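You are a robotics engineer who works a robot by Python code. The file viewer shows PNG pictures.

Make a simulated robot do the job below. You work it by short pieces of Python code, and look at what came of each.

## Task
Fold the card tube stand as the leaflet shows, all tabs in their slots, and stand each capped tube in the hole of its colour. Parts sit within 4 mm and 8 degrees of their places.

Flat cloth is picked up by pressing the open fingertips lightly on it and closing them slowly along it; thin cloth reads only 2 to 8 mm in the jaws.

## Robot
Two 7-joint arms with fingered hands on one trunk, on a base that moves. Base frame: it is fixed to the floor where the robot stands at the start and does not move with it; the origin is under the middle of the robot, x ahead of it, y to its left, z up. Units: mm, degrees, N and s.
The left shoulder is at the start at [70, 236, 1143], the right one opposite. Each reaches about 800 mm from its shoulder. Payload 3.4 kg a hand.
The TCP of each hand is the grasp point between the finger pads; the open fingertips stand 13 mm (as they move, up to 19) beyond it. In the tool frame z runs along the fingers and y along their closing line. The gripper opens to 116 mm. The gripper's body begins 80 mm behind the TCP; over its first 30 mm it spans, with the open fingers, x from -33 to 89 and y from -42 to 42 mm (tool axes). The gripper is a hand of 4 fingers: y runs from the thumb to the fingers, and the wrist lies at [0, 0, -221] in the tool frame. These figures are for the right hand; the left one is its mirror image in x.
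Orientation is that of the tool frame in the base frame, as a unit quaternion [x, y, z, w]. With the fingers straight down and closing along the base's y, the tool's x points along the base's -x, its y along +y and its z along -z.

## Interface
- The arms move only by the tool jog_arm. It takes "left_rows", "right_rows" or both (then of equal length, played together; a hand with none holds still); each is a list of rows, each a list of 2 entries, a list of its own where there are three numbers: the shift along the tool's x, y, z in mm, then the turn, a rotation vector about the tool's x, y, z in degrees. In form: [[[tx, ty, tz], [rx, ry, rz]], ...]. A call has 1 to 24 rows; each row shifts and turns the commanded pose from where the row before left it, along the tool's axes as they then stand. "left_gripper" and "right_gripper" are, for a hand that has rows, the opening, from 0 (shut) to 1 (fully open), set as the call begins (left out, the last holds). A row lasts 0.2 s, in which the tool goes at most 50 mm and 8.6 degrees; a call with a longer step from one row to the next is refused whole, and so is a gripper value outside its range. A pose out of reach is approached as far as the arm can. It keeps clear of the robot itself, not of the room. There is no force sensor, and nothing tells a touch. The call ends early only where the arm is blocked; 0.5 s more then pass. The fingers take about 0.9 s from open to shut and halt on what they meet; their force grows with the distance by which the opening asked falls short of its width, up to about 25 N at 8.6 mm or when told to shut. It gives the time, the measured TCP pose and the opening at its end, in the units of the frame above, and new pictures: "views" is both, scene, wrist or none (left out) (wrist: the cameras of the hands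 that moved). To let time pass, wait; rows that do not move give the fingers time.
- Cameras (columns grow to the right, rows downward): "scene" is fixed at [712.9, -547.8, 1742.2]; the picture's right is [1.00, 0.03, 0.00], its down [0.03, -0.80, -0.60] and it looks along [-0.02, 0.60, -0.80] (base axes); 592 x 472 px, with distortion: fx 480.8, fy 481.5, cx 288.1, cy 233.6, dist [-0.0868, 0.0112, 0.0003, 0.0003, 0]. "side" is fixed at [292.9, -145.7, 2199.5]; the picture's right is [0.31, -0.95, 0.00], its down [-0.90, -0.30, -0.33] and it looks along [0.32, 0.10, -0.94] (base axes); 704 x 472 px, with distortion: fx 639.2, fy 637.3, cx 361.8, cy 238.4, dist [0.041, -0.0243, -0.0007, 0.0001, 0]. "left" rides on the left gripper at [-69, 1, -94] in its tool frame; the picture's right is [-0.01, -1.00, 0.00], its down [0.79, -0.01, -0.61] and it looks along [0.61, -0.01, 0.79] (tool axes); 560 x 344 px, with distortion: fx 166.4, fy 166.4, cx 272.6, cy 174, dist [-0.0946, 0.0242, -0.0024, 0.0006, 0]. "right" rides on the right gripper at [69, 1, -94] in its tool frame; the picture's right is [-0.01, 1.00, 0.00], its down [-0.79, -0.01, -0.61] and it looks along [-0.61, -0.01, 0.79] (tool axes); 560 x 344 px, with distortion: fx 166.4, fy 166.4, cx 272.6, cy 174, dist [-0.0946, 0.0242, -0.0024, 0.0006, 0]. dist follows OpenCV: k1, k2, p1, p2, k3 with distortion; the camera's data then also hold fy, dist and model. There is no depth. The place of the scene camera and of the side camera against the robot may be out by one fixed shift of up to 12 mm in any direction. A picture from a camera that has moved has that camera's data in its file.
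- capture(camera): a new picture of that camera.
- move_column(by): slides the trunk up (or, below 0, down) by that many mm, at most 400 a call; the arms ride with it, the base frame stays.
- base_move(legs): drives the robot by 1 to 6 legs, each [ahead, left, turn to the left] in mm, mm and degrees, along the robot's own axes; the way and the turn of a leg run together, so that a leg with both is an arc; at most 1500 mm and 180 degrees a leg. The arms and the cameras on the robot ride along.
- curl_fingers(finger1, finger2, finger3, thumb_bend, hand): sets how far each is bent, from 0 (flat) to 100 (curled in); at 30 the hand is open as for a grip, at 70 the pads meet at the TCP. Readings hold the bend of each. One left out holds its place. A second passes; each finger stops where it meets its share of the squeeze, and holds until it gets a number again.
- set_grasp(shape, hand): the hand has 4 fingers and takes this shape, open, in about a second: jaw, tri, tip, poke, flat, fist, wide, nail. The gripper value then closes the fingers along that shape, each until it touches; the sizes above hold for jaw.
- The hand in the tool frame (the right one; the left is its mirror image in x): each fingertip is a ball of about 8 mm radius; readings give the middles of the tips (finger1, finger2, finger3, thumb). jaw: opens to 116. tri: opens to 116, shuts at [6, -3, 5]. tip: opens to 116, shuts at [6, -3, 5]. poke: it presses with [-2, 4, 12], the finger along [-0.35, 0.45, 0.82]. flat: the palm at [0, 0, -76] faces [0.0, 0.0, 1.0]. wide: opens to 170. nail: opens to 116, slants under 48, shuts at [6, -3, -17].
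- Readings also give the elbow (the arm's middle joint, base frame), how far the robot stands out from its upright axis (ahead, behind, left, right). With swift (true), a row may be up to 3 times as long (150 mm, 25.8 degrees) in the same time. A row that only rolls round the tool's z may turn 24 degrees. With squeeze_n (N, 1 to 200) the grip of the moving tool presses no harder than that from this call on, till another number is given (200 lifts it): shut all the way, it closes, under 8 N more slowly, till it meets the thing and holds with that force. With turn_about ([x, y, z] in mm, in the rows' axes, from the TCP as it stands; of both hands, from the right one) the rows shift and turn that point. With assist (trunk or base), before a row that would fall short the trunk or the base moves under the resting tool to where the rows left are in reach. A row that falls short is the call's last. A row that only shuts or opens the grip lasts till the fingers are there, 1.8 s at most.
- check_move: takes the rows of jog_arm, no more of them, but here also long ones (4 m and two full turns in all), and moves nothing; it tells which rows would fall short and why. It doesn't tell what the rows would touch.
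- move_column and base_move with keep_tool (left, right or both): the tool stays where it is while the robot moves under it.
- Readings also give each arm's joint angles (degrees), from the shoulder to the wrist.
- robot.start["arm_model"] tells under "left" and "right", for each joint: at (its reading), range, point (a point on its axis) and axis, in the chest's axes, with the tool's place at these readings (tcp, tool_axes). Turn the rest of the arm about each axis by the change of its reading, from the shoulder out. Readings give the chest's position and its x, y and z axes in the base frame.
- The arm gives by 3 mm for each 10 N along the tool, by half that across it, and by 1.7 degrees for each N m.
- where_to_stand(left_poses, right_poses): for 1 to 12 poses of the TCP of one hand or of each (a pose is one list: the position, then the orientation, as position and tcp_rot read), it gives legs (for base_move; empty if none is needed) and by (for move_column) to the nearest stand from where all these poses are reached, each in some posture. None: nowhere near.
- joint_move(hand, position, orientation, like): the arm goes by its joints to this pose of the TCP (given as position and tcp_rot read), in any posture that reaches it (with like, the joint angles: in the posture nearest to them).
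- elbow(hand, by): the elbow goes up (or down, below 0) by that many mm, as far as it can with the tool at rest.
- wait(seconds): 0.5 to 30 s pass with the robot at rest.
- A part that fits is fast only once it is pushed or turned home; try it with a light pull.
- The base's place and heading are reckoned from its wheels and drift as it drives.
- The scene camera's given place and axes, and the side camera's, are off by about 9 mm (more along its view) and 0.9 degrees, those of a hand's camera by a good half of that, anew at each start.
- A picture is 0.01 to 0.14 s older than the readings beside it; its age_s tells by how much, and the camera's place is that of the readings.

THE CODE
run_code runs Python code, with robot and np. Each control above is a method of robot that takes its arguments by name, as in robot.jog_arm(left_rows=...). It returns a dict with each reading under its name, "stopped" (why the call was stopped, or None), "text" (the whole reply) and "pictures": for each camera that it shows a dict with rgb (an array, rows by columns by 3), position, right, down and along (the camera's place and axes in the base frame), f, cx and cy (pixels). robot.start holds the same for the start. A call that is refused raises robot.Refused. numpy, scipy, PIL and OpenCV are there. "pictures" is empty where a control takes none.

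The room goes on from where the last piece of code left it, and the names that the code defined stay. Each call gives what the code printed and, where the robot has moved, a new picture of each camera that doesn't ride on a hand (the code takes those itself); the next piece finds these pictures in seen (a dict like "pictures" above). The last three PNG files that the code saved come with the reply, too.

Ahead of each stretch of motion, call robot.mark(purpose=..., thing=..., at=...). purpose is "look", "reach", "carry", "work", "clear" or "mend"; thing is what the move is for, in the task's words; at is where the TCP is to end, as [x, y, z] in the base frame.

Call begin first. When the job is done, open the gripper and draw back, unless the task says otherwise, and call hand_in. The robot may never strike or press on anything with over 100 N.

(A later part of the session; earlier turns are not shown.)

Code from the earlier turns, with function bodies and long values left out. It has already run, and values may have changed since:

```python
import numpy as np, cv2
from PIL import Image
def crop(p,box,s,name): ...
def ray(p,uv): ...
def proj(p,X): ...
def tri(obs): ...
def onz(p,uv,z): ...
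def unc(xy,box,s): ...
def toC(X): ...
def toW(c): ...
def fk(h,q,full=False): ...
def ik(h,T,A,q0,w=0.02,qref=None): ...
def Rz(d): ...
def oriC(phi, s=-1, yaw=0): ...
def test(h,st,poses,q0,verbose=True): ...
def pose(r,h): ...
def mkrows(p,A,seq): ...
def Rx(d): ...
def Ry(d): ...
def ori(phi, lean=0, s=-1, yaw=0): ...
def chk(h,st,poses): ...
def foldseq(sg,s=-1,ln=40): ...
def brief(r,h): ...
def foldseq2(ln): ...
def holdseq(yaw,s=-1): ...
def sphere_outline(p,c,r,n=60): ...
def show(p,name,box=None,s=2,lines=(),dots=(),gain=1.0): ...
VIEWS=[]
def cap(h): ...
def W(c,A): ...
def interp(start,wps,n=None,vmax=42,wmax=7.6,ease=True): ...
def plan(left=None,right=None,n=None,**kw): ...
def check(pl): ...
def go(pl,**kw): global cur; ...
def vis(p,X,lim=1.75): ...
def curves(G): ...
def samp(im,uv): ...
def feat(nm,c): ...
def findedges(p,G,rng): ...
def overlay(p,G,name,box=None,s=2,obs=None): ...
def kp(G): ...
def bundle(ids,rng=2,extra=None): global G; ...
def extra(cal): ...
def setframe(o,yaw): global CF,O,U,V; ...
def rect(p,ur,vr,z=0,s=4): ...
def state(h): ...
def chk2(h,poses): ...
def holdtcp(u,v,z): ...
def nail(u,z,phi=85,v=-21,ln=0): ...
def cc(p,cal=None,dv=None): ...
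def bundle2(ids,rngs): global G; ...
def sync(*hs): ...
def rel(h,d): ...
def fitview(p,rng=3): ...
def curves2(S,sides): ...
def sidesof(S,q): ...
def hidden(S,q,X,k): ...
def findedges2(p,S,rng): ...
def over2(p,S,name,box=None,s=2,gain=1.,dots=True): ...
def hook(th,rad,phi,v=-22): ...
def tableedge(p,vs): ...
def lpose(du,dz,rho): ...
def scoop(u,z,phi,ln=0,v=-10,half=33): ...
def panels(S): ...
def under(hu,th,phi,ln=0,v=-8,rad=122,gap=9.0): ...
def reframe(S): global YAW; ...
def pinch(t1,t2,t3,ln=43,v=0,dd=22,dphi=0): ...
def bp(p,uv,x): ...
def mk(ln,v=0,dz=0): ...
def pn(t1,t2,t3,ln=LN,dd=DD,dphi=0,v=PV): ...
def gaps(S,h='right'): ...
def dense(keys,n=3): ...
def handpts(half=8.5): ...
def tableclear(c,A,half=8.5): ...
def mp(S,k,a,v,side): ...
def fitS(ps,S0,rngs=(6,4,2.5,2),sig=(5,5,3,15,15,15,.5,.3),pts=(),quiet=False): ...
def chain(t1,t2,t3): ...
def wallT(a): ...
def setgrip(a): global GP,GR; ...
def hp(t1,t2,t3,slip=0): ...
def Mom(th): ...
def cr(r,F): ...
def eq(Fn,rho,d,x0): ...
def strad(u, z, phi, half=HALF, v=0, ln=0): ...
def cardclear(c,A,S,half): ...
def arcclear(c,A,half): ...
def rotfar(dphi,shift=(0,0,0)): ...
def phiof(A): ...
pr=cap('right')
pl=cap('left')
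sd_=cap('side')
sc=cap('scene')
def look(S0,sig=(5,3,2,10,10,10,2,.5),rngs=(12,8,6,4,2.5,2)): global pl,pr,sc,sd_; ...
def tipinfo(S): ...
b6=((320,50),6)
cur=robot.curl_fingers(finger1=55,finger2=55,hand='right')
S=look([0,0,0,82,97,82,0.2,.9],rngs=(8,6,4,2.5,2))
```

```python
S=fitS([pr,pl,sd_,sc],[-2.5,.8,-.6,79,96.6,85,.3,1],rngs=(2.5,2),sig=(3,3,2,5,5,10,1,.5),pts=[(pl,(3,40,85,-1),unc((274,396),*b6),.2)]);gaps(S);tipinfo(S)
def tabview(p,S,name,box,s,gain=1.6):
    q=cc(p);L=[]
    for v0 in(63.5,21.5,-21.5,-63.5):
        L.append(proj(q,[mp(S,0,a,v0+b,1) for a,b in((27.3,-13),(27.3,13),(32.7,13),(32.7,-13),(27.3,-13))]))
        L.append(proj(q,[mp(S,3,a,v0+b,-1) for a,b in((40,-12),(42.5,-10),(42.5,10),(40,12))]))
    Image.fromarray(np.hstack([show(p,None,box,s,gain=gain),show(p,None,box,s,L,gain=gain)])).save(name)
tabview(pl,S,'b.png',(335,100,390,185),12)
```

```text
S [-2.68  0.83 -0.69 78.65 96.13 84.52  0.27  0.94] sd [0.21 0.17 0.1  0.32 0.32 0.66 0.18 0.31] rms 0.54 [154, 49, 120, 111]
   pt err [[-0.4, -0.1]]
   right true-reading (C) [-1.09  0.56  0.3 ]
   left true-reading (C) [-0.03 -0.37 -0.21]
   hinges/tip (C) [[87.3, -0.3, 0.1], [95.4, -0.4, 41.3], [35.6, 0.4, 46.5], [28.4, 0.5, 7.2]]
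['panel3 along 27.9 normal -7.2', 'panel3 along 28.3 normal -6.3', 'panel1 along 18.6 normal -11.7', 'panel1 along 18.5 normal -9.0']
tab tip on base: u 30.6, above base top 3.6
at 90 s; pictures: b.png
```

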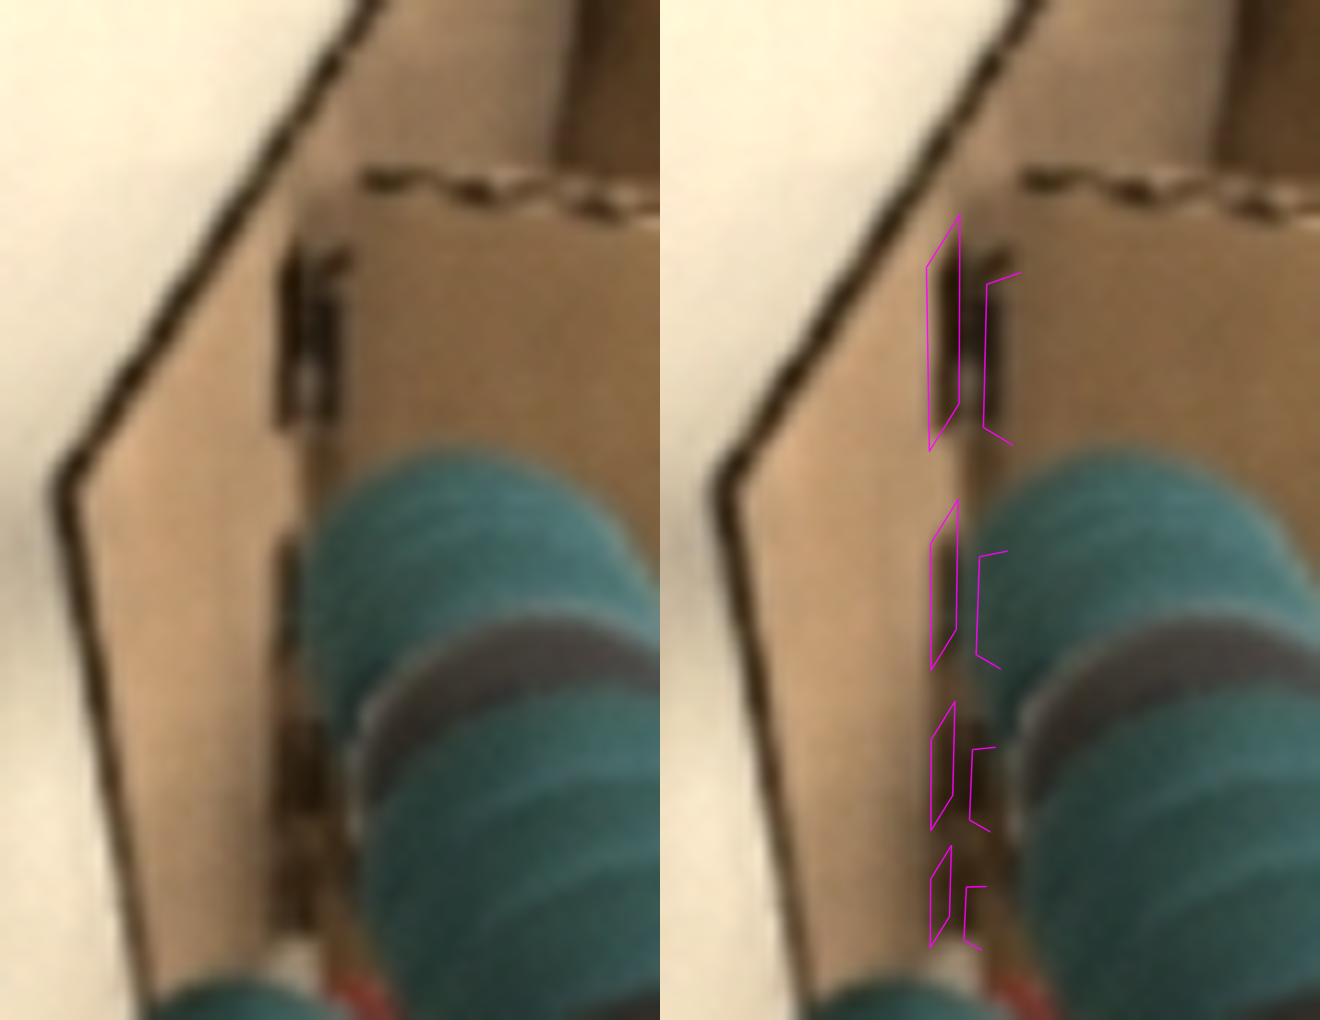

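```python
S=reframe(S)
robot.mark(purpose='work',thing='card: tabs into their slots (step 4)',at=rotfar(5)[0].tolist())
cur=robot.curl_fingers(finger1=54,finger2=54,hand='right');print(cur['right_bend'],cur['right_fingertips'])
go({'right':[rotfar(a,(-a*.15,0,0)) for a in(1,2.5,4,5)]});print(cur['right_fingertips'])
S=look([0,0,0,81,99,82,0.2,.9],rngs=(5,4,2.5,2),sig=(5,3,2,10,10,4,2,.5));
over2(pl,S,'a.png',(320,50,460,210),6,gain=1.3,dots=False);tabview(pl,S,'b.png',(335,100,390,185),12)
```

```text
[56.0, 56.0, 45.0, 47.0] [[18.3, 28.8, 4.1], [-19.1, 28.1, 2.8], [-18.7, -45.2, 4.5], [17.3, -41.7, 4.5]]
right tcpC [58.47 -3.3  20.61] meas-cmd(C) [-1.04 -1.14  0.14] rot(tool) [-0.24  0.25 -0.06] open 54.2 q [  56.   35.  -86.  109. -123.   85.   89.]
   tipsC [[32.5, -22.6, 16.1], [30.5, 15.1, 16.8], [103.3, 16.4, 16.9], [101.1, -20.4, 16.0]] bend [57.0, 57.0, 45.0, 47.0]
[[18.7, 26.5, 4.1], [-19.1, 27.6, 3.0], [-18.7, -45.2, 4.5], [18.0, -42.1, 5.7]]
S [ 0.04  0.14 -0.28 81.18 95.65 83.15  0.24  0.7 ] sd [0.21 0.17 0.1  0.32 0.31 3.18 0.18 0.31] rms 0.54 [151, 52, 109, 114]
   right true-reading (C) [-0.29 -0.53  0.91]
   left true-reading (C) [ 0.71 -1.22 -0.42]
   hinges/tip (C) [[90.0, -0.3, -0.2], [96.3, -0.3, 41.4], [36.4, -0.0, 44.4], [29.6, -0.0, 5.0]]
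['panel3 along 28.5 normal 1.1', 'panel3 along 28.2 normal -1.2', 'panel1 along 18.9 normal -10.5', 'panel1 along 17.7 normal -8.6']
tab tip on base: u 29.1, above base top 1.7
at 92 s; pictures: scene, side, a.png, b.png
```

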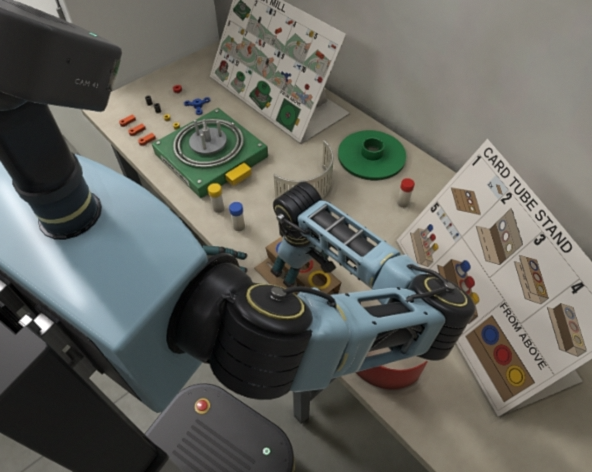

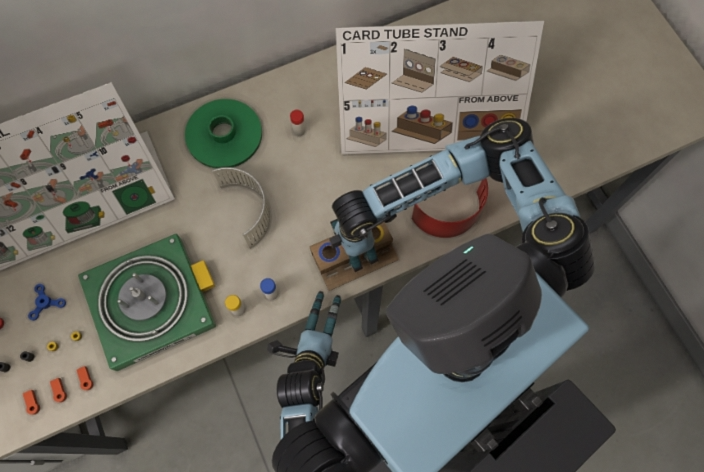

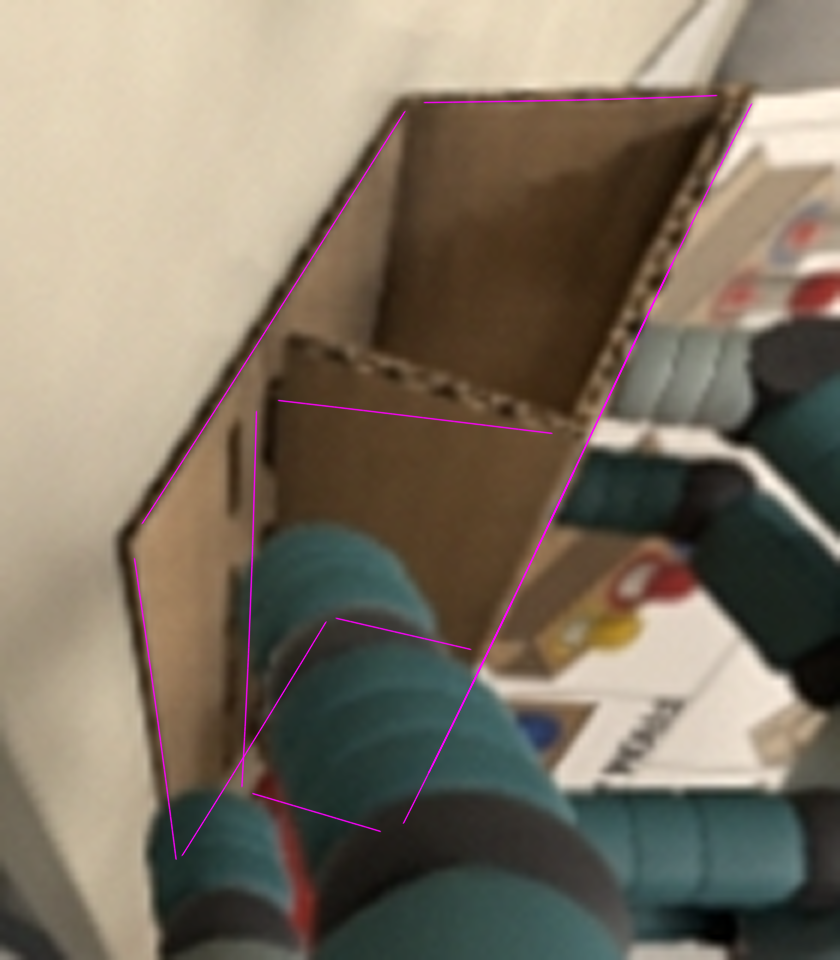

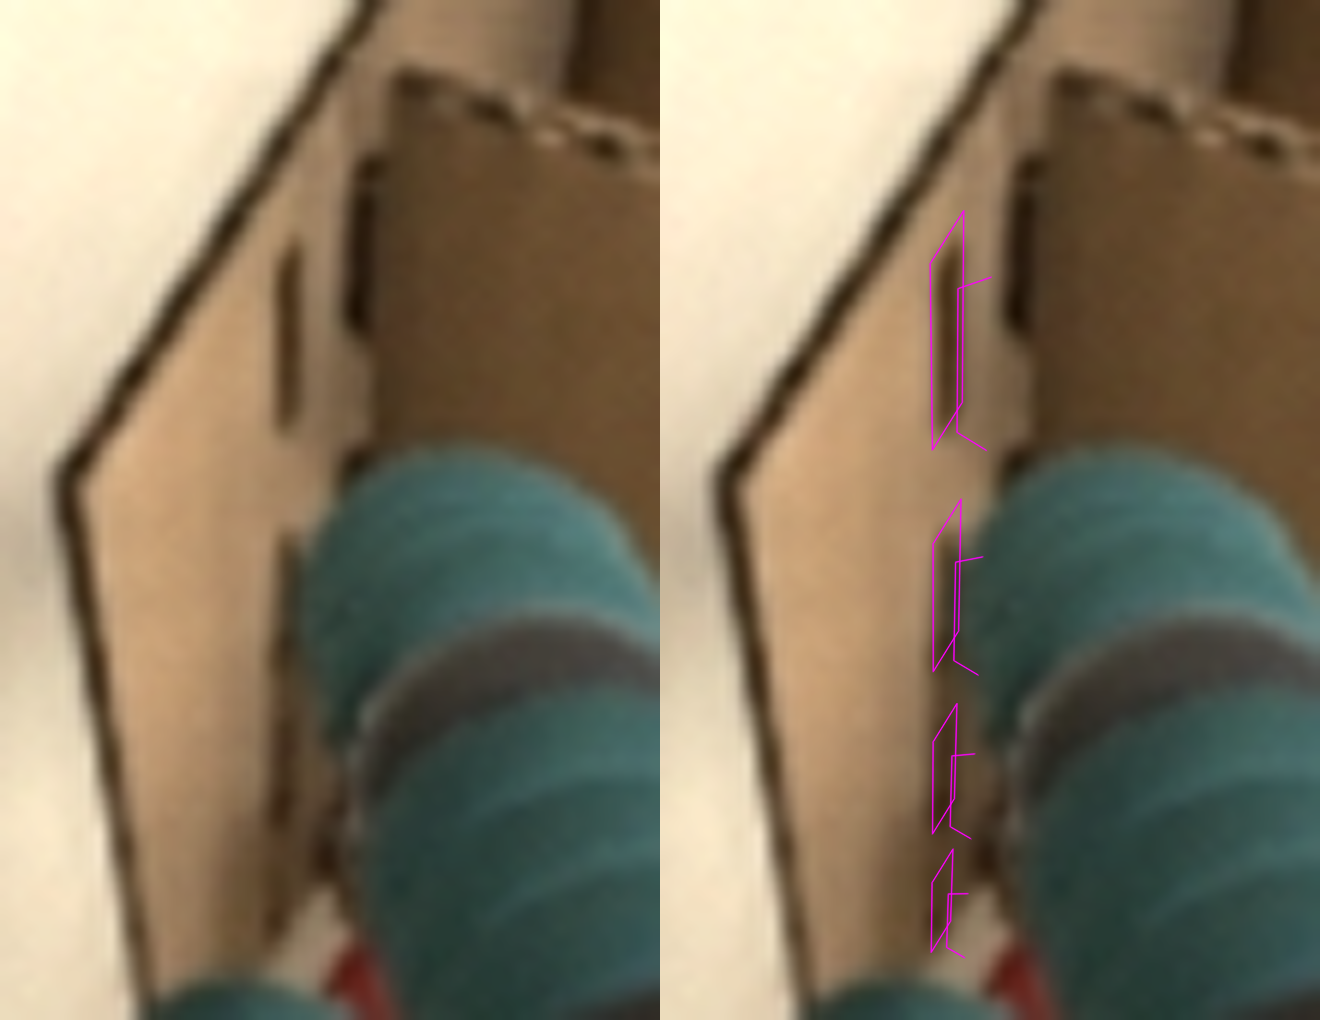

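```python
S=fitS([pr,pl,sd_,sc],[0,.1,-.3,81.2,95.6,100,.25,.7],rngs=(2.5,2),sig=(3,3,2,5,5,10,1,.5),pts=[(pl,(3,40,85,-1),unc((284,347),*b6),.2)]);gaps(S);tipinfo(S)
tabview(pl,S,'b.png',(335,100,390,185),12)
```

```text
S [ 0.06  0.14 -0.29 81.16 95.56 97.52  0.23  0.6 ] sd [0.21 0.17 0.1  0.31 0.29 0.57 0.17 0.31] rms 0.55 [151, 57, 108, 118]
   pt err [[-0.1, -0.1]]
   right true-reading (C) [-0.26 -0.53  0.82]
   left true-reading (C) [ 0.72 -1.04 -0.43]
   hinges/tip (C) [[90.1, -0.3, -0.3], [96.3, -0.4, 41.2], [36.4, -0.0, 44.4], [39.5, -0.1, 4.5]]
['panel3 along 27.9 normal -6.0', 'panel3 along 27.1 normal -8.1', 'panel1 along 19.0 normal -10.4', 'panel1 along 17.8 normal -8.6']
tab tip on base: u 39.7, above base top 1.3
at 92 s; pictures: b.png
```

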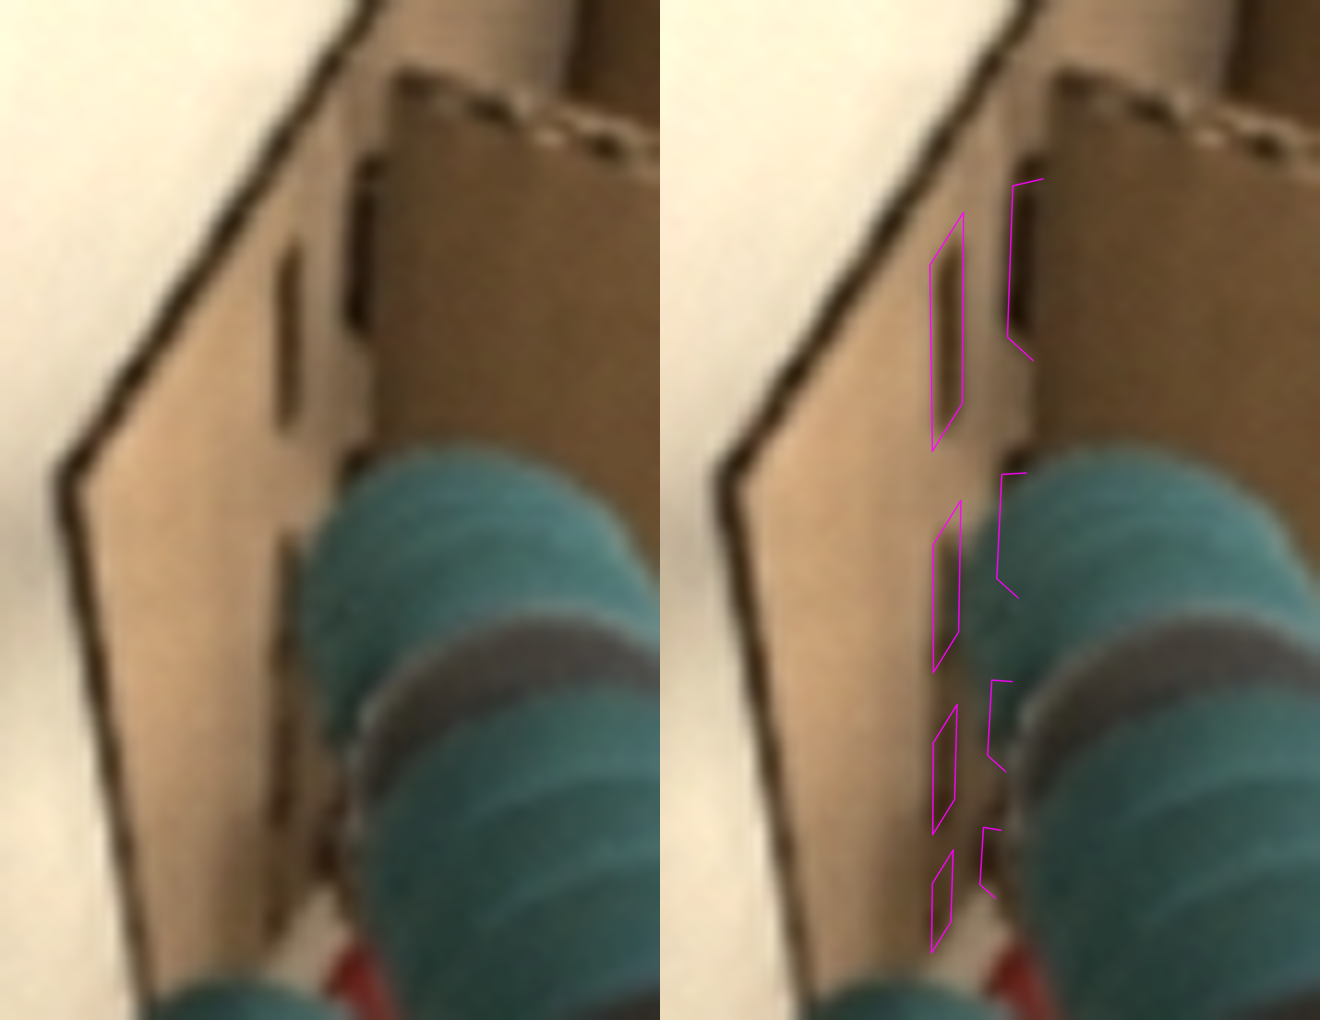

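```python
pr=cap('right');pl=cap('left');sd_=cap('side');sc=cap('scene')
over2(pl,S,'a.png',(240,20,520,260),4,gain=1.3,dots=False)
show(pr,'b.png',None,2)
show(sc,'c.png',None,2)
gaps(S);tipinfo(S)
```

```text
['panel3 along 27.9 normal -6.0', 'panel3 along 27.1 normal -8.1', 'panel1 along 19.0 normal -10.4', 'panel1 along 17.8 normal -8.6']
tab tip on base: u 39.7, above base top 1.3
at 92 s; pictures: a.png, b.png, c.png
```

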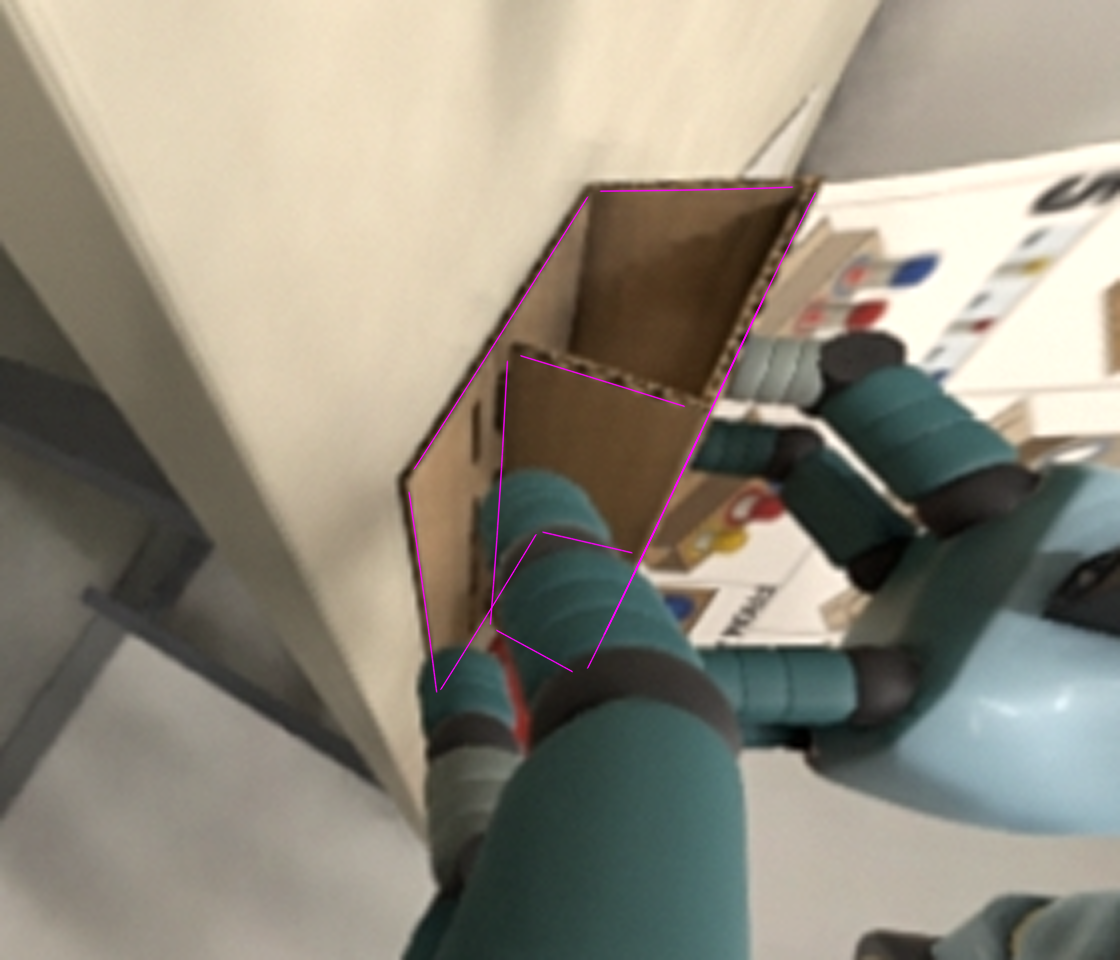

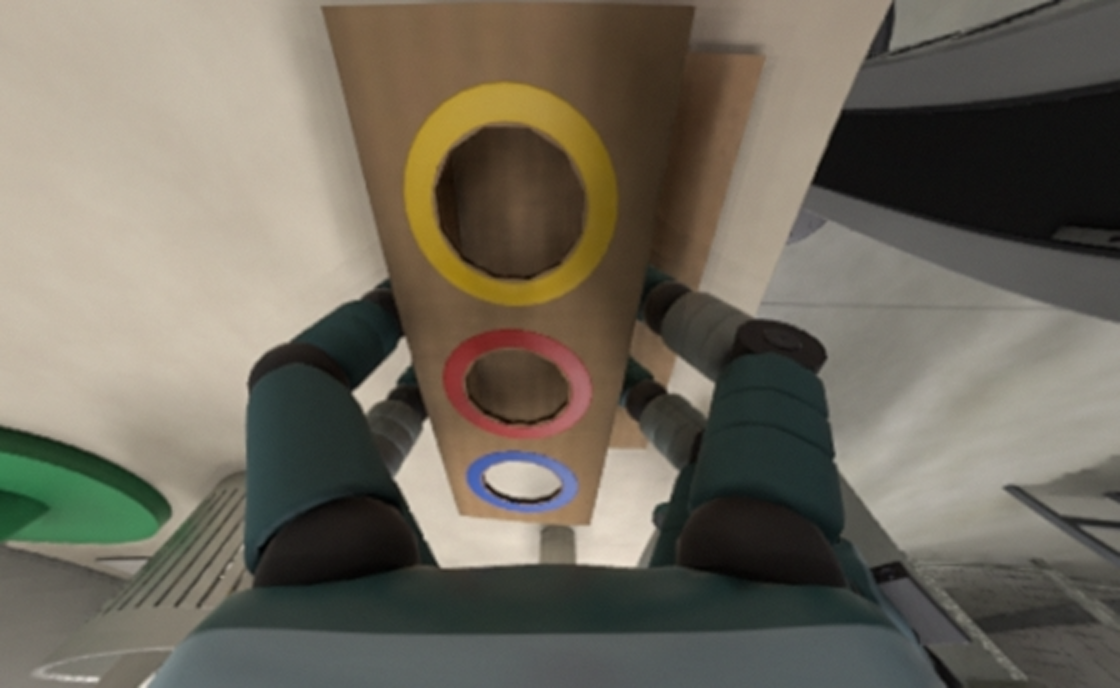

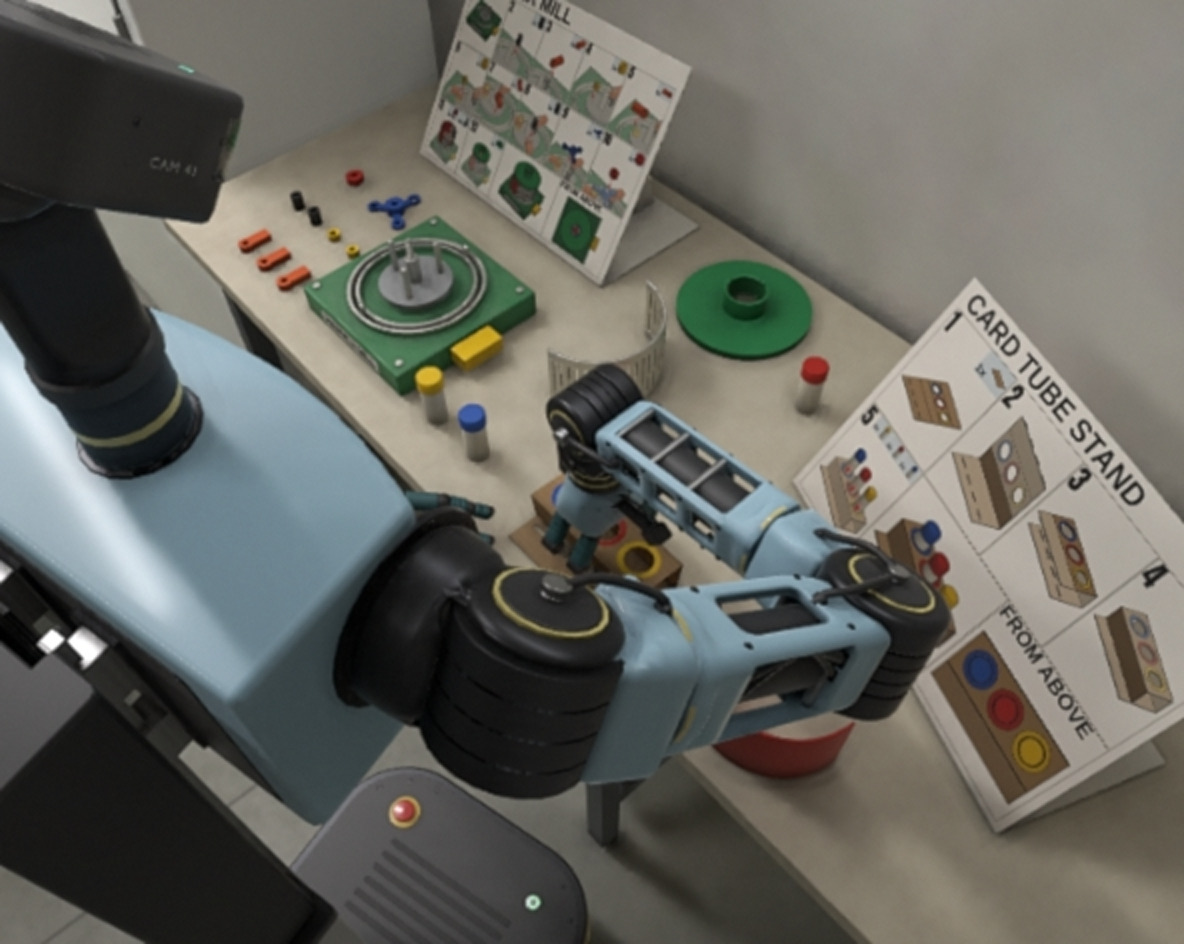

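```python
robot.mark(purpose="work",thing="card tube stand: tabs into their slots",at=list(rotfar(2.5)[0]))
go(plan(right=[rotfar(2.5)],n=2))
cur=robot.curl_fingers(finger1=53,finger2=53,hand='right')
state('right')
S=look([0.06,0.14,-0.29,83,97,85,.2,.6])
over2(pl,S,'a.png',(320,50,460,210),6,gain=1.3,dots=False)
tabview(pl,S,'b.png',(335,100,390,185),12)
```

```text
right tcpC [58.47 -4.22 19.01] meas-cmd(C) [-0.91 -2.06  0.45] rot(tool) [-0.02  0.12 -0.02] open 54.2 q [  56.   35.  -87.  111. -127.   85.   91.]
   tipsC [[32.7, -23.5, 13.2], [30.7, 14.2, 13.9], [103.4, 15.5, 17.5], [101.2, -21.3, 16.4]] bend [57.0, 57.0, 45.0, 47.0]
right tcpC [59.02 -3.11 16.81] meas-cmd(C) [-0.35 -0.96 -1.75] rot(tool) [ 0.09  0.07 -0.02] open 60.4 q [  55.   35.  -87.  111. -127.   84.   92.]
   tipsC [[28.1, -22.4, 9.7], [28.4, 15.0, 10.7], [105.1, 17.5, 15.5], [103.9, -19.0, 16.5]] bend [54.0, 54.0, 44.0, 46.0]
S [ 4.83  0.68 -0.85 87.26 90.42 82.88  0.35  1.26] sd [0.22 0.17 0.1  0.3  0.3  1.5  0.17 0.31] rms 0.53 [146, 56, 100, 103]
   right true-reading (C) [-0.03  0.38  0.82]
   left true-reading (C) [ 0.48 -1.18 -1.02]
   hinges/tip (C) [[94.8, -0.7, 0.6], [96.6, -0.7, 42.5], [36.6, 0.2, 44.6], [30.3, 0.3, 5.1]]
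['panel3 along 35.8 normal -2.6', 'panel3 along 34.8 normal -3.0', 'panel1 along 15.3 normal -9.4', 'panel1 along 16.3 normal -8.7']
tab tip on base: u 25.1, above base top 1.2
at 94 s; pictures: scene, side, a.png, b.png
```

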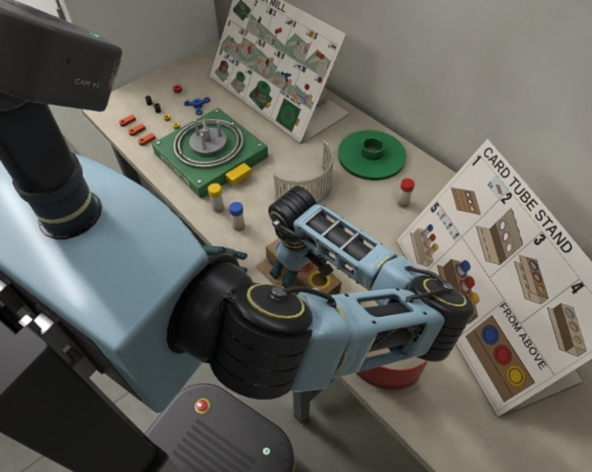

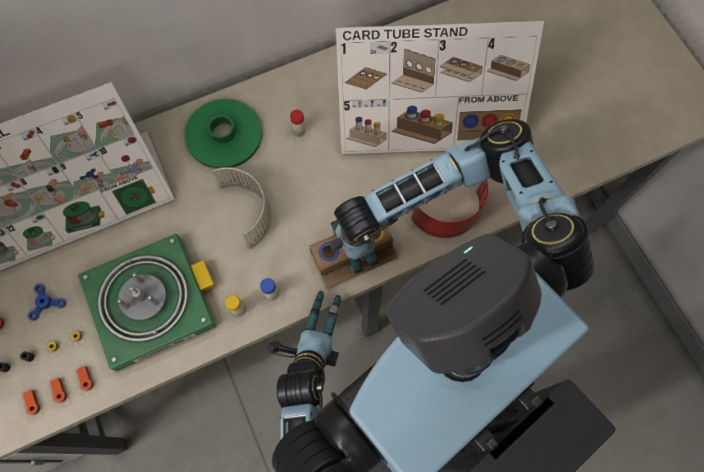

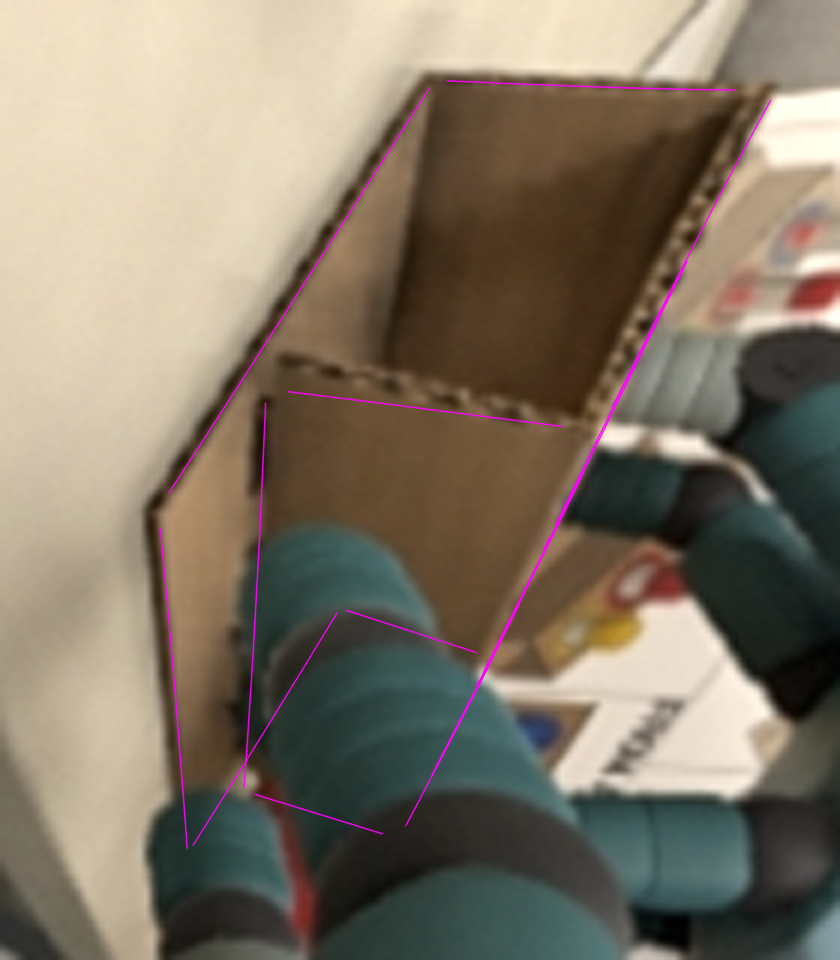

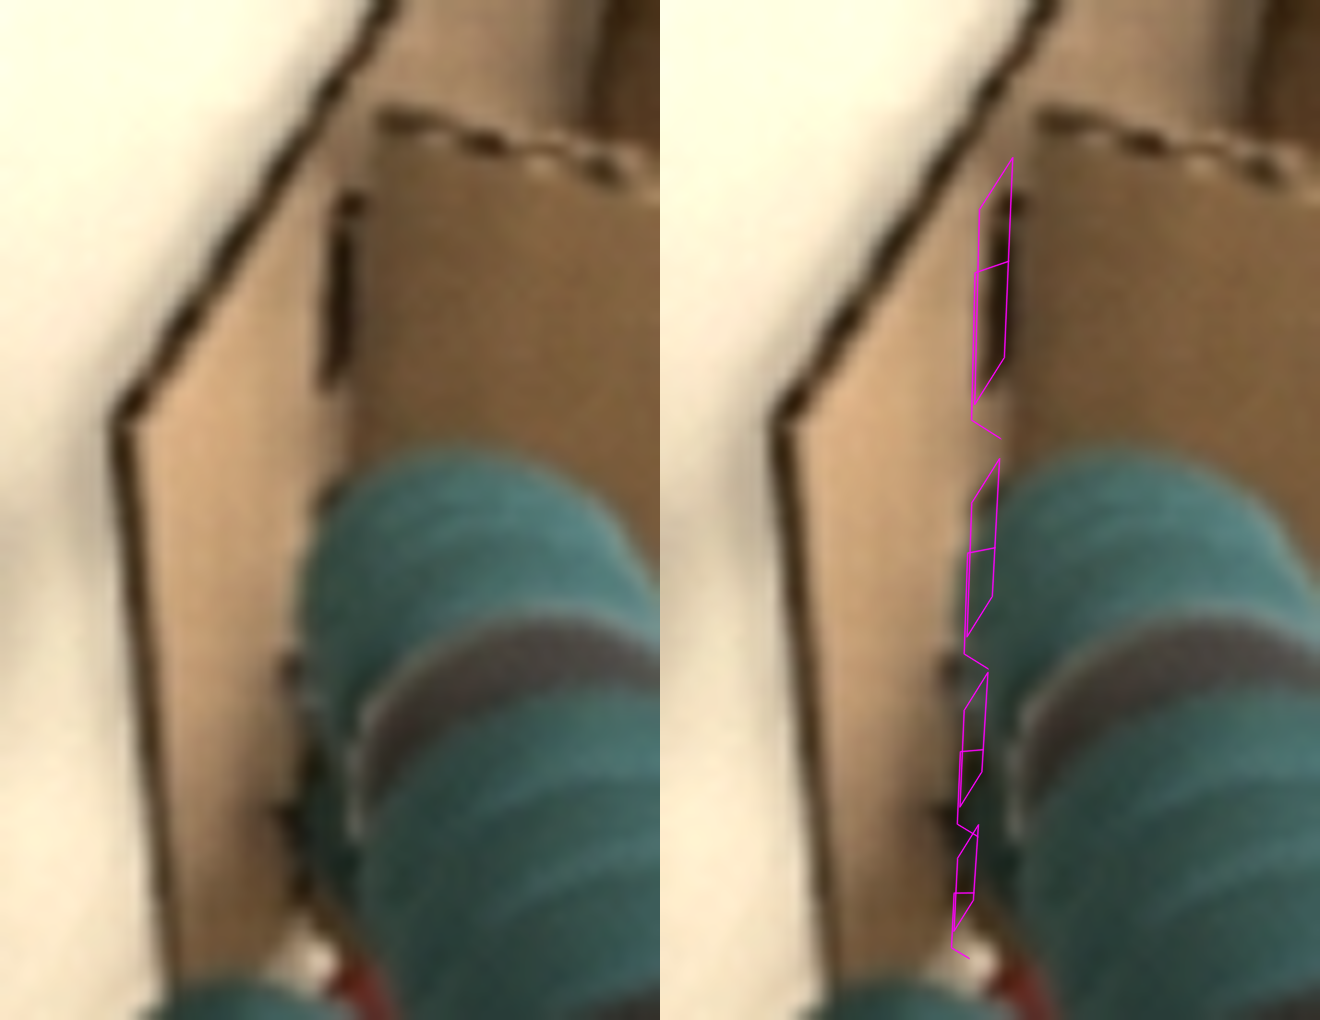

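```python
S=fitS([pr,pl,sd_,sc],[3,0.5,-.8,85,93,92,.3,.6],rngs=(6,4,2.5,2),sig=(5,3,2,10,10,10,2,.5),pts=[(pl,(3,40,85,-1),unc((276,364),*b6),.2)])
gaps(S);tipinfo(S)
over2(pl,S,'a.png',(320,50,460,210),6,gain=1.3,dots=False)
tabview(pl,S,'b.png',(335,100,390,185),12)
over2(pr,S,'c.png',(130,0,420,290),4,gain=1.3,dots=False)
```

```text
S [ 4.85  0.67 -0.84 87.28 90.41 89.5   0.37  1.26] sd [0.22 0.17 0.1  0.29 0.29 0.61 0.17 0.31] rms 0.52 [146, 54, 99, 103]
   pt err [[0.0, -0.0]]
   right true-reading (C) [-0.03  0.37  0.82]
   left true-reading (C) [ 0.49 -1.18 -1.  ]
   hinges/tip (C) [[94.8, -0.7, 0.6], [96.6, -0.7, 42.5], [36.6, 0.2, 44.6], [34.9, 0.2, 4.6]]
['panel3 along 35.2 normal -6.7', 'panel3 along 34.2 normal -7.0', 'panel1 along 15.3 normal -9.4', 'panel1 along 16.3 normal -8.7']
tab tip on base: u 30.0, above base top 0.7
at 94 s; pictures: a.png, b.png, c.png
```

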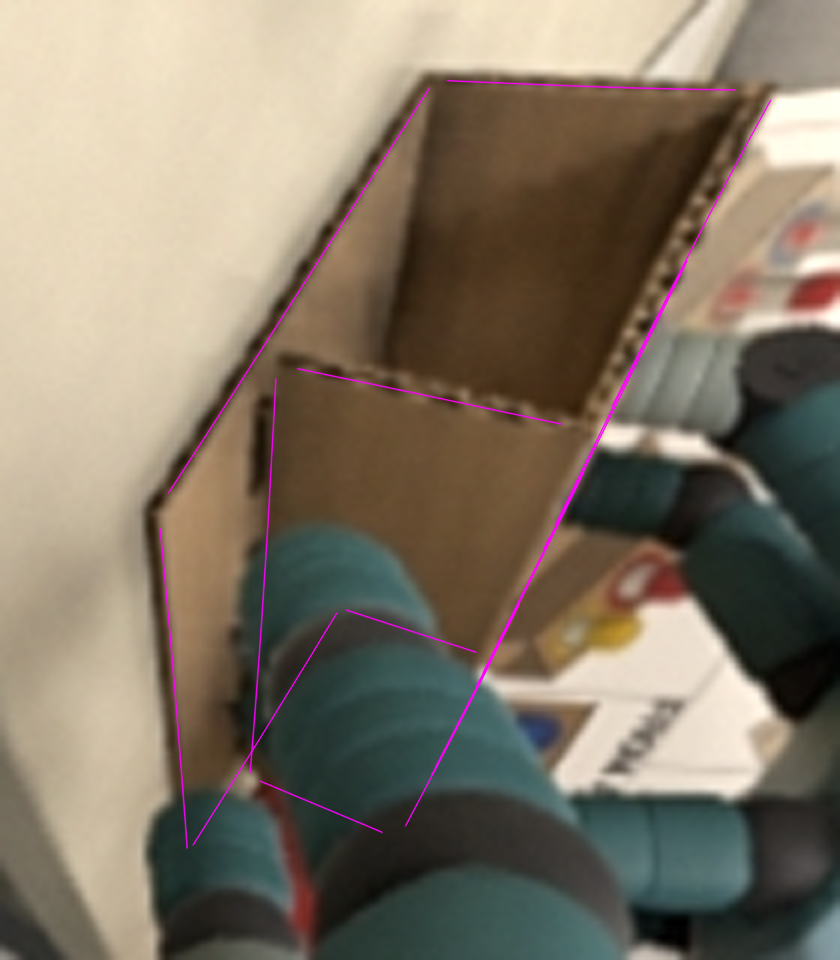

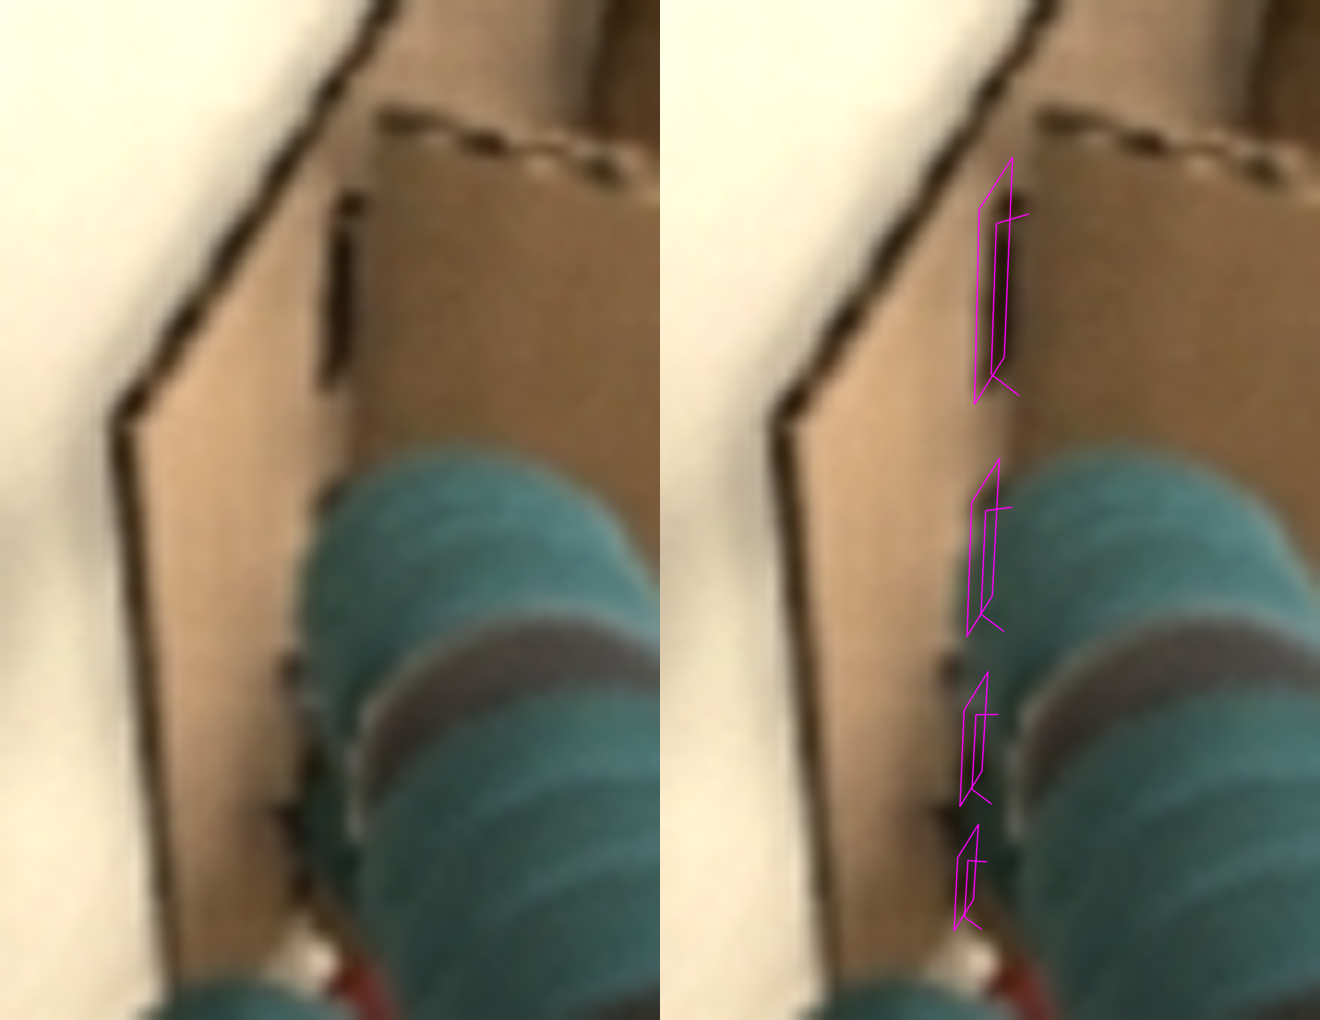

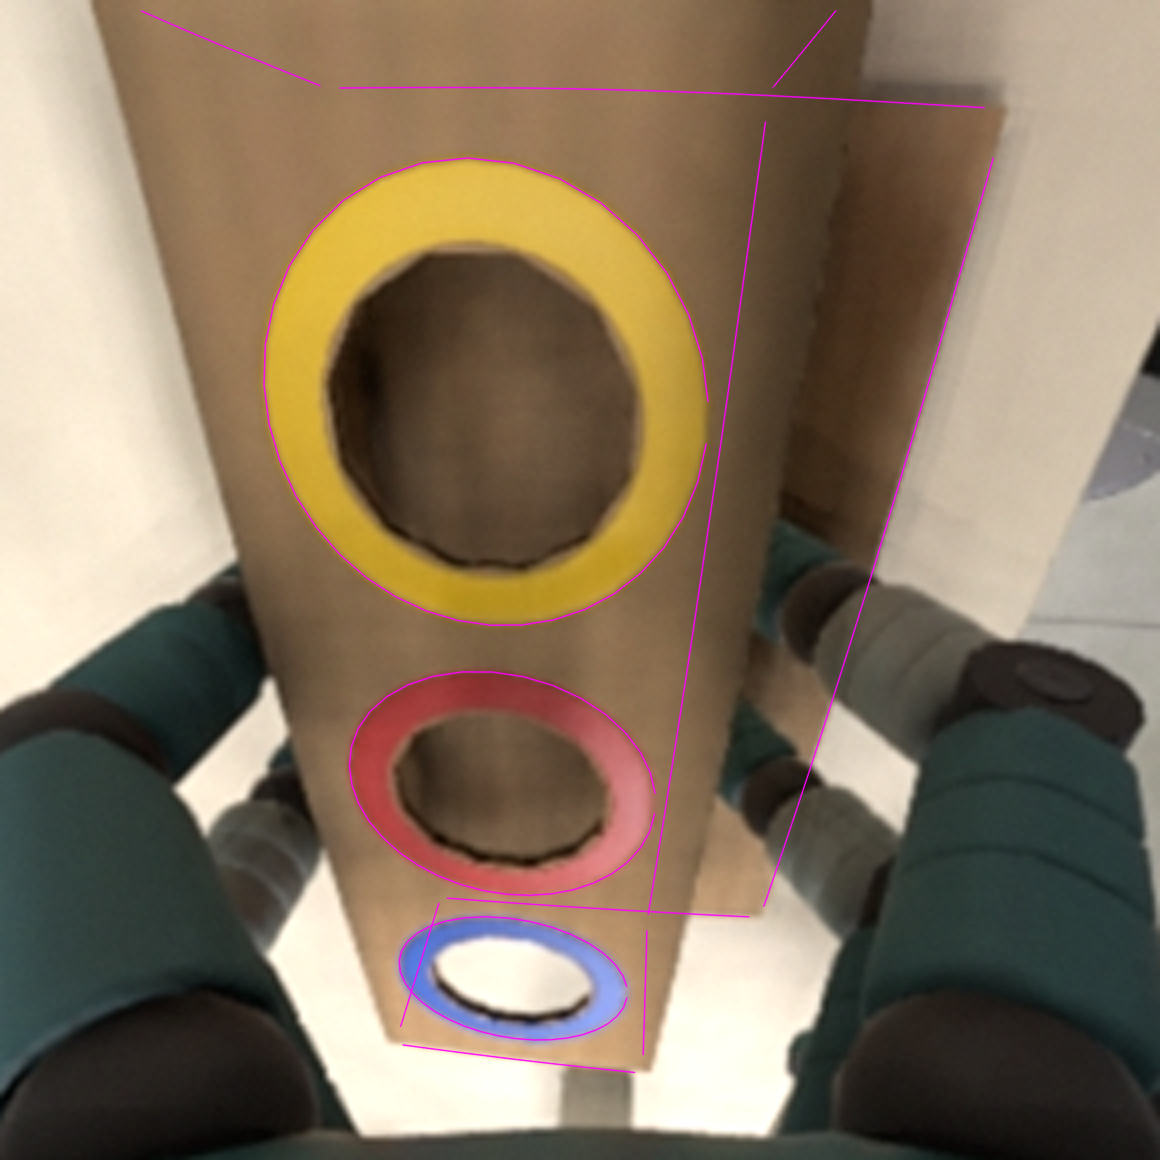

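```python
Ls=[p for p in VIEWS if p['cam']=='left']
print(len(Ls),[p['id'] for p in Ls[-6:]])
ims=[show(p,None,(352,100,382,135),16,gain=1.8) for p in (Ls[-4],Ls[-2],Ls[-1])]
Image.fromarray(np.hstack(ims)).save('a.png')
for p in (Ls[-2],Ls[-1]):
    g=p['rgb'].astype(float).mean(2)
    print(np.round(g[104:136,356:372]).astype(int))
print(toC(cc(pl)['position']))
```

```text
31 [87, 91, 95, 99, 103, 107]
[[154 154 152 149 135  98  50  45  65  76  78  81  84  86  87  86]
 [153 152 150 144 120  67  25  42  65  73  77  77  65  64  73  78]
 [148 148 146 132  93  44  40  59  67  71  73  59  38  35  41  48]
 [145 143 138 114  69  39  59  69  68  71  69  51  33  27  34  44]
 [146 142 126  88  48  46  75  75  68  69  67  49  38  36  40  49]
 [145 132  99  54  36  61  85  76  67  68  66  49  40  39  42  47]
 [137 105  62  43  58  79  90  78  67  67  62  50  39  40  42  43]
 [122  74  32  48  75  87  90  79  69  66  60  47  39  41  42  44]
 [ 99  46  31  57  79  84  87  79  66  55  48  42  39  41  43  45]
 [ 74  38  51  75  83  82  85  80  57  33  27  34  39  43  43  46]
 [ 55  43  72  87  84  82  85  79  45  24  27  34  39  42  43  44]
 [ 39  54  84  89  84  84  86  75  44  30  34  37  38  40  41  44]
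 [ 45  76  93  88  83  84  83  70  35  22  31  38  38  39  41  43]
 [ 72  93  93  88  84  87  82  64  30  19  29  36  38  41  43  43]
 [ 83  94  93  86  86  85  83  63  30  18  30  38  39  40  44  44]
 [ 91  93  88  77  82  84  82  59  28  19  32  37  39  39  43  47]
 [ 95  93  81  59  73  83  80  56  25  20  33  37  38  39  44  44]
 [ 95  89  63  42  70  82  79  56  25  20  33  36  37  40  43  43]
 [ 95  86  46  38  71  82  80  55  25  20  33  38  37  40  41  43]
 [ 94  85  41  38  72  82  79  52  23  20  32  37  38  40  43  44]
 [ 95  83  39  38  69  79  76  46  16  21  35  37  38  40  42  43]
 [ 97  86  39  39  68  78  73  44  15  20  34  37  37  40  42  42]
 [ 98  87  42  39  66  77  72  45  17  19  34  37  37  40  42  42]
 [ 99  88  42  38  66  77  72  53  30  26  34  37  38  40  43  43]
 [101  88  42  38  64  74  70  61  46  35  33  37  39  41  43  43]
 [102  88  42  39  64  72  70  63  55  46  36  36  39  39  40  42]
 [ 99  87  44  41  63  72  67  63  59  52  37  36  38  39  40  41]
 [ 99  85  44  42  62  71  67  62  58  53  36  35  36  40  39  41]
 [ 99  85  45  41  62  71  66  61  58  52  36  35  37  39  40  42]
 [ 97  82  44  43  63  71  66  61  57  50  35  35  37  39  41  40]
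 [ 94  81  47  49  67  69  67  62  59  53  37  34  37  41  41  40]
 [ 92  82  57  61  72  72  66  62  61  52  34  34  35  40  39  40]]
[[152 151 145 136 128 124 111  81  46  37  67  84  87  88  89  86]
 [151 149 139 128 120 114  90  50  38  59  78  86  84  87  86  84]
 [150 144 132 123 114  97  51  35  64  77  85  86  84  86  85  83]
 [146 137 127 117 104  64  24  36  69  80  84  84  85  86  86  84]
 [141 132 122 114  90  46  35  54  71  78  74  67  70  77  80  81]
 [133 126 121 108  78  41  50  67  73  71  53  41  44  48  52  61]
 [129 125 113  84  55  40  60  70  70  67  47  33  31  34  42  49]
 [126 119  95  52  35  47  65  68  68  65  53  44  43  48  61  68]
 [121 100  64  33  44  64  66  66  65  61  53  48  50  52  57  61]
 [108  73  31  33  66  72  69  64  64  58  49  49  50  51  53  56]
 [ 93  46  23  50  77  79  72  63  62  57  51  49  49  49  53  55]
 [ 78  34  40  73  85  82  77  58  55  56  51  49  50  51  53  54]
 [ 59  35  61  89  91  86  71  38  27  38  47  48  50  52  53  54]
 [ 40  44  78  93  91  83  56  27  21  36  44  47  48  50  51  52]
 [ 38  68  91  92  87  80  54  35  36  43  47  47  48  50  52  55]
 [ 57  87  96  92  89  80  46  26  36  45  47  47  49  49  51  51]
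 [ 76  95  95  92  91  82  44  16  31  44  47  47  48  49  49  50]
 [ 92  98  94  91  91  83  41  14  30  45  45  46  48  49  51  51]
 [ 98  96  91  91  91  80  40  15  31  46  45  46  49  50  52  53]
 [ 98  93  91  92  92  76  40  15  30  45  46  48  49  51  52  53]
 [ 98  94  91  92  91  69  34  15  29  43  45  46  49  52  51  51]
 [ 97  94  92  94  91  65  29  15  30  43  44  46  50  50  52  51]
 [ 99  96  95  96  95  67  30  16  29  40  44  45  47  50  50  51]
 [ 97  96  96  97  95  68  33  16  29  42  44  45  48  51  52  53]
 [ 99  97  96  97  94  68  32  18  32  42  43  45  48  51  52  51]
 [ 99  97  96  96  94  67  31  20  32  42  45  47  50  51  52  53]
 [101  98  97  96  92  60  28  28  38  43  45  47  51  51  52  53]
 [101  97  97  96  90  57  34  41  41  42  45  48  51  53  52  53]
 [100  96  95  94  89  63  48  53  45  43  44  48  50  51  52  53]
 [101  96  96  94  90  77  66  61  49  44  46  47  50  51  51  50]
 [ 99  95  95  91  87  78  68  60  48  42  44  47  48  50  49  51]
 [100  95  92  90  86  76  67  59  48  42  43  45  46  48  51  50]]
[-68.76 216.45  50.68]
at 94 s; pictures: a.png
```

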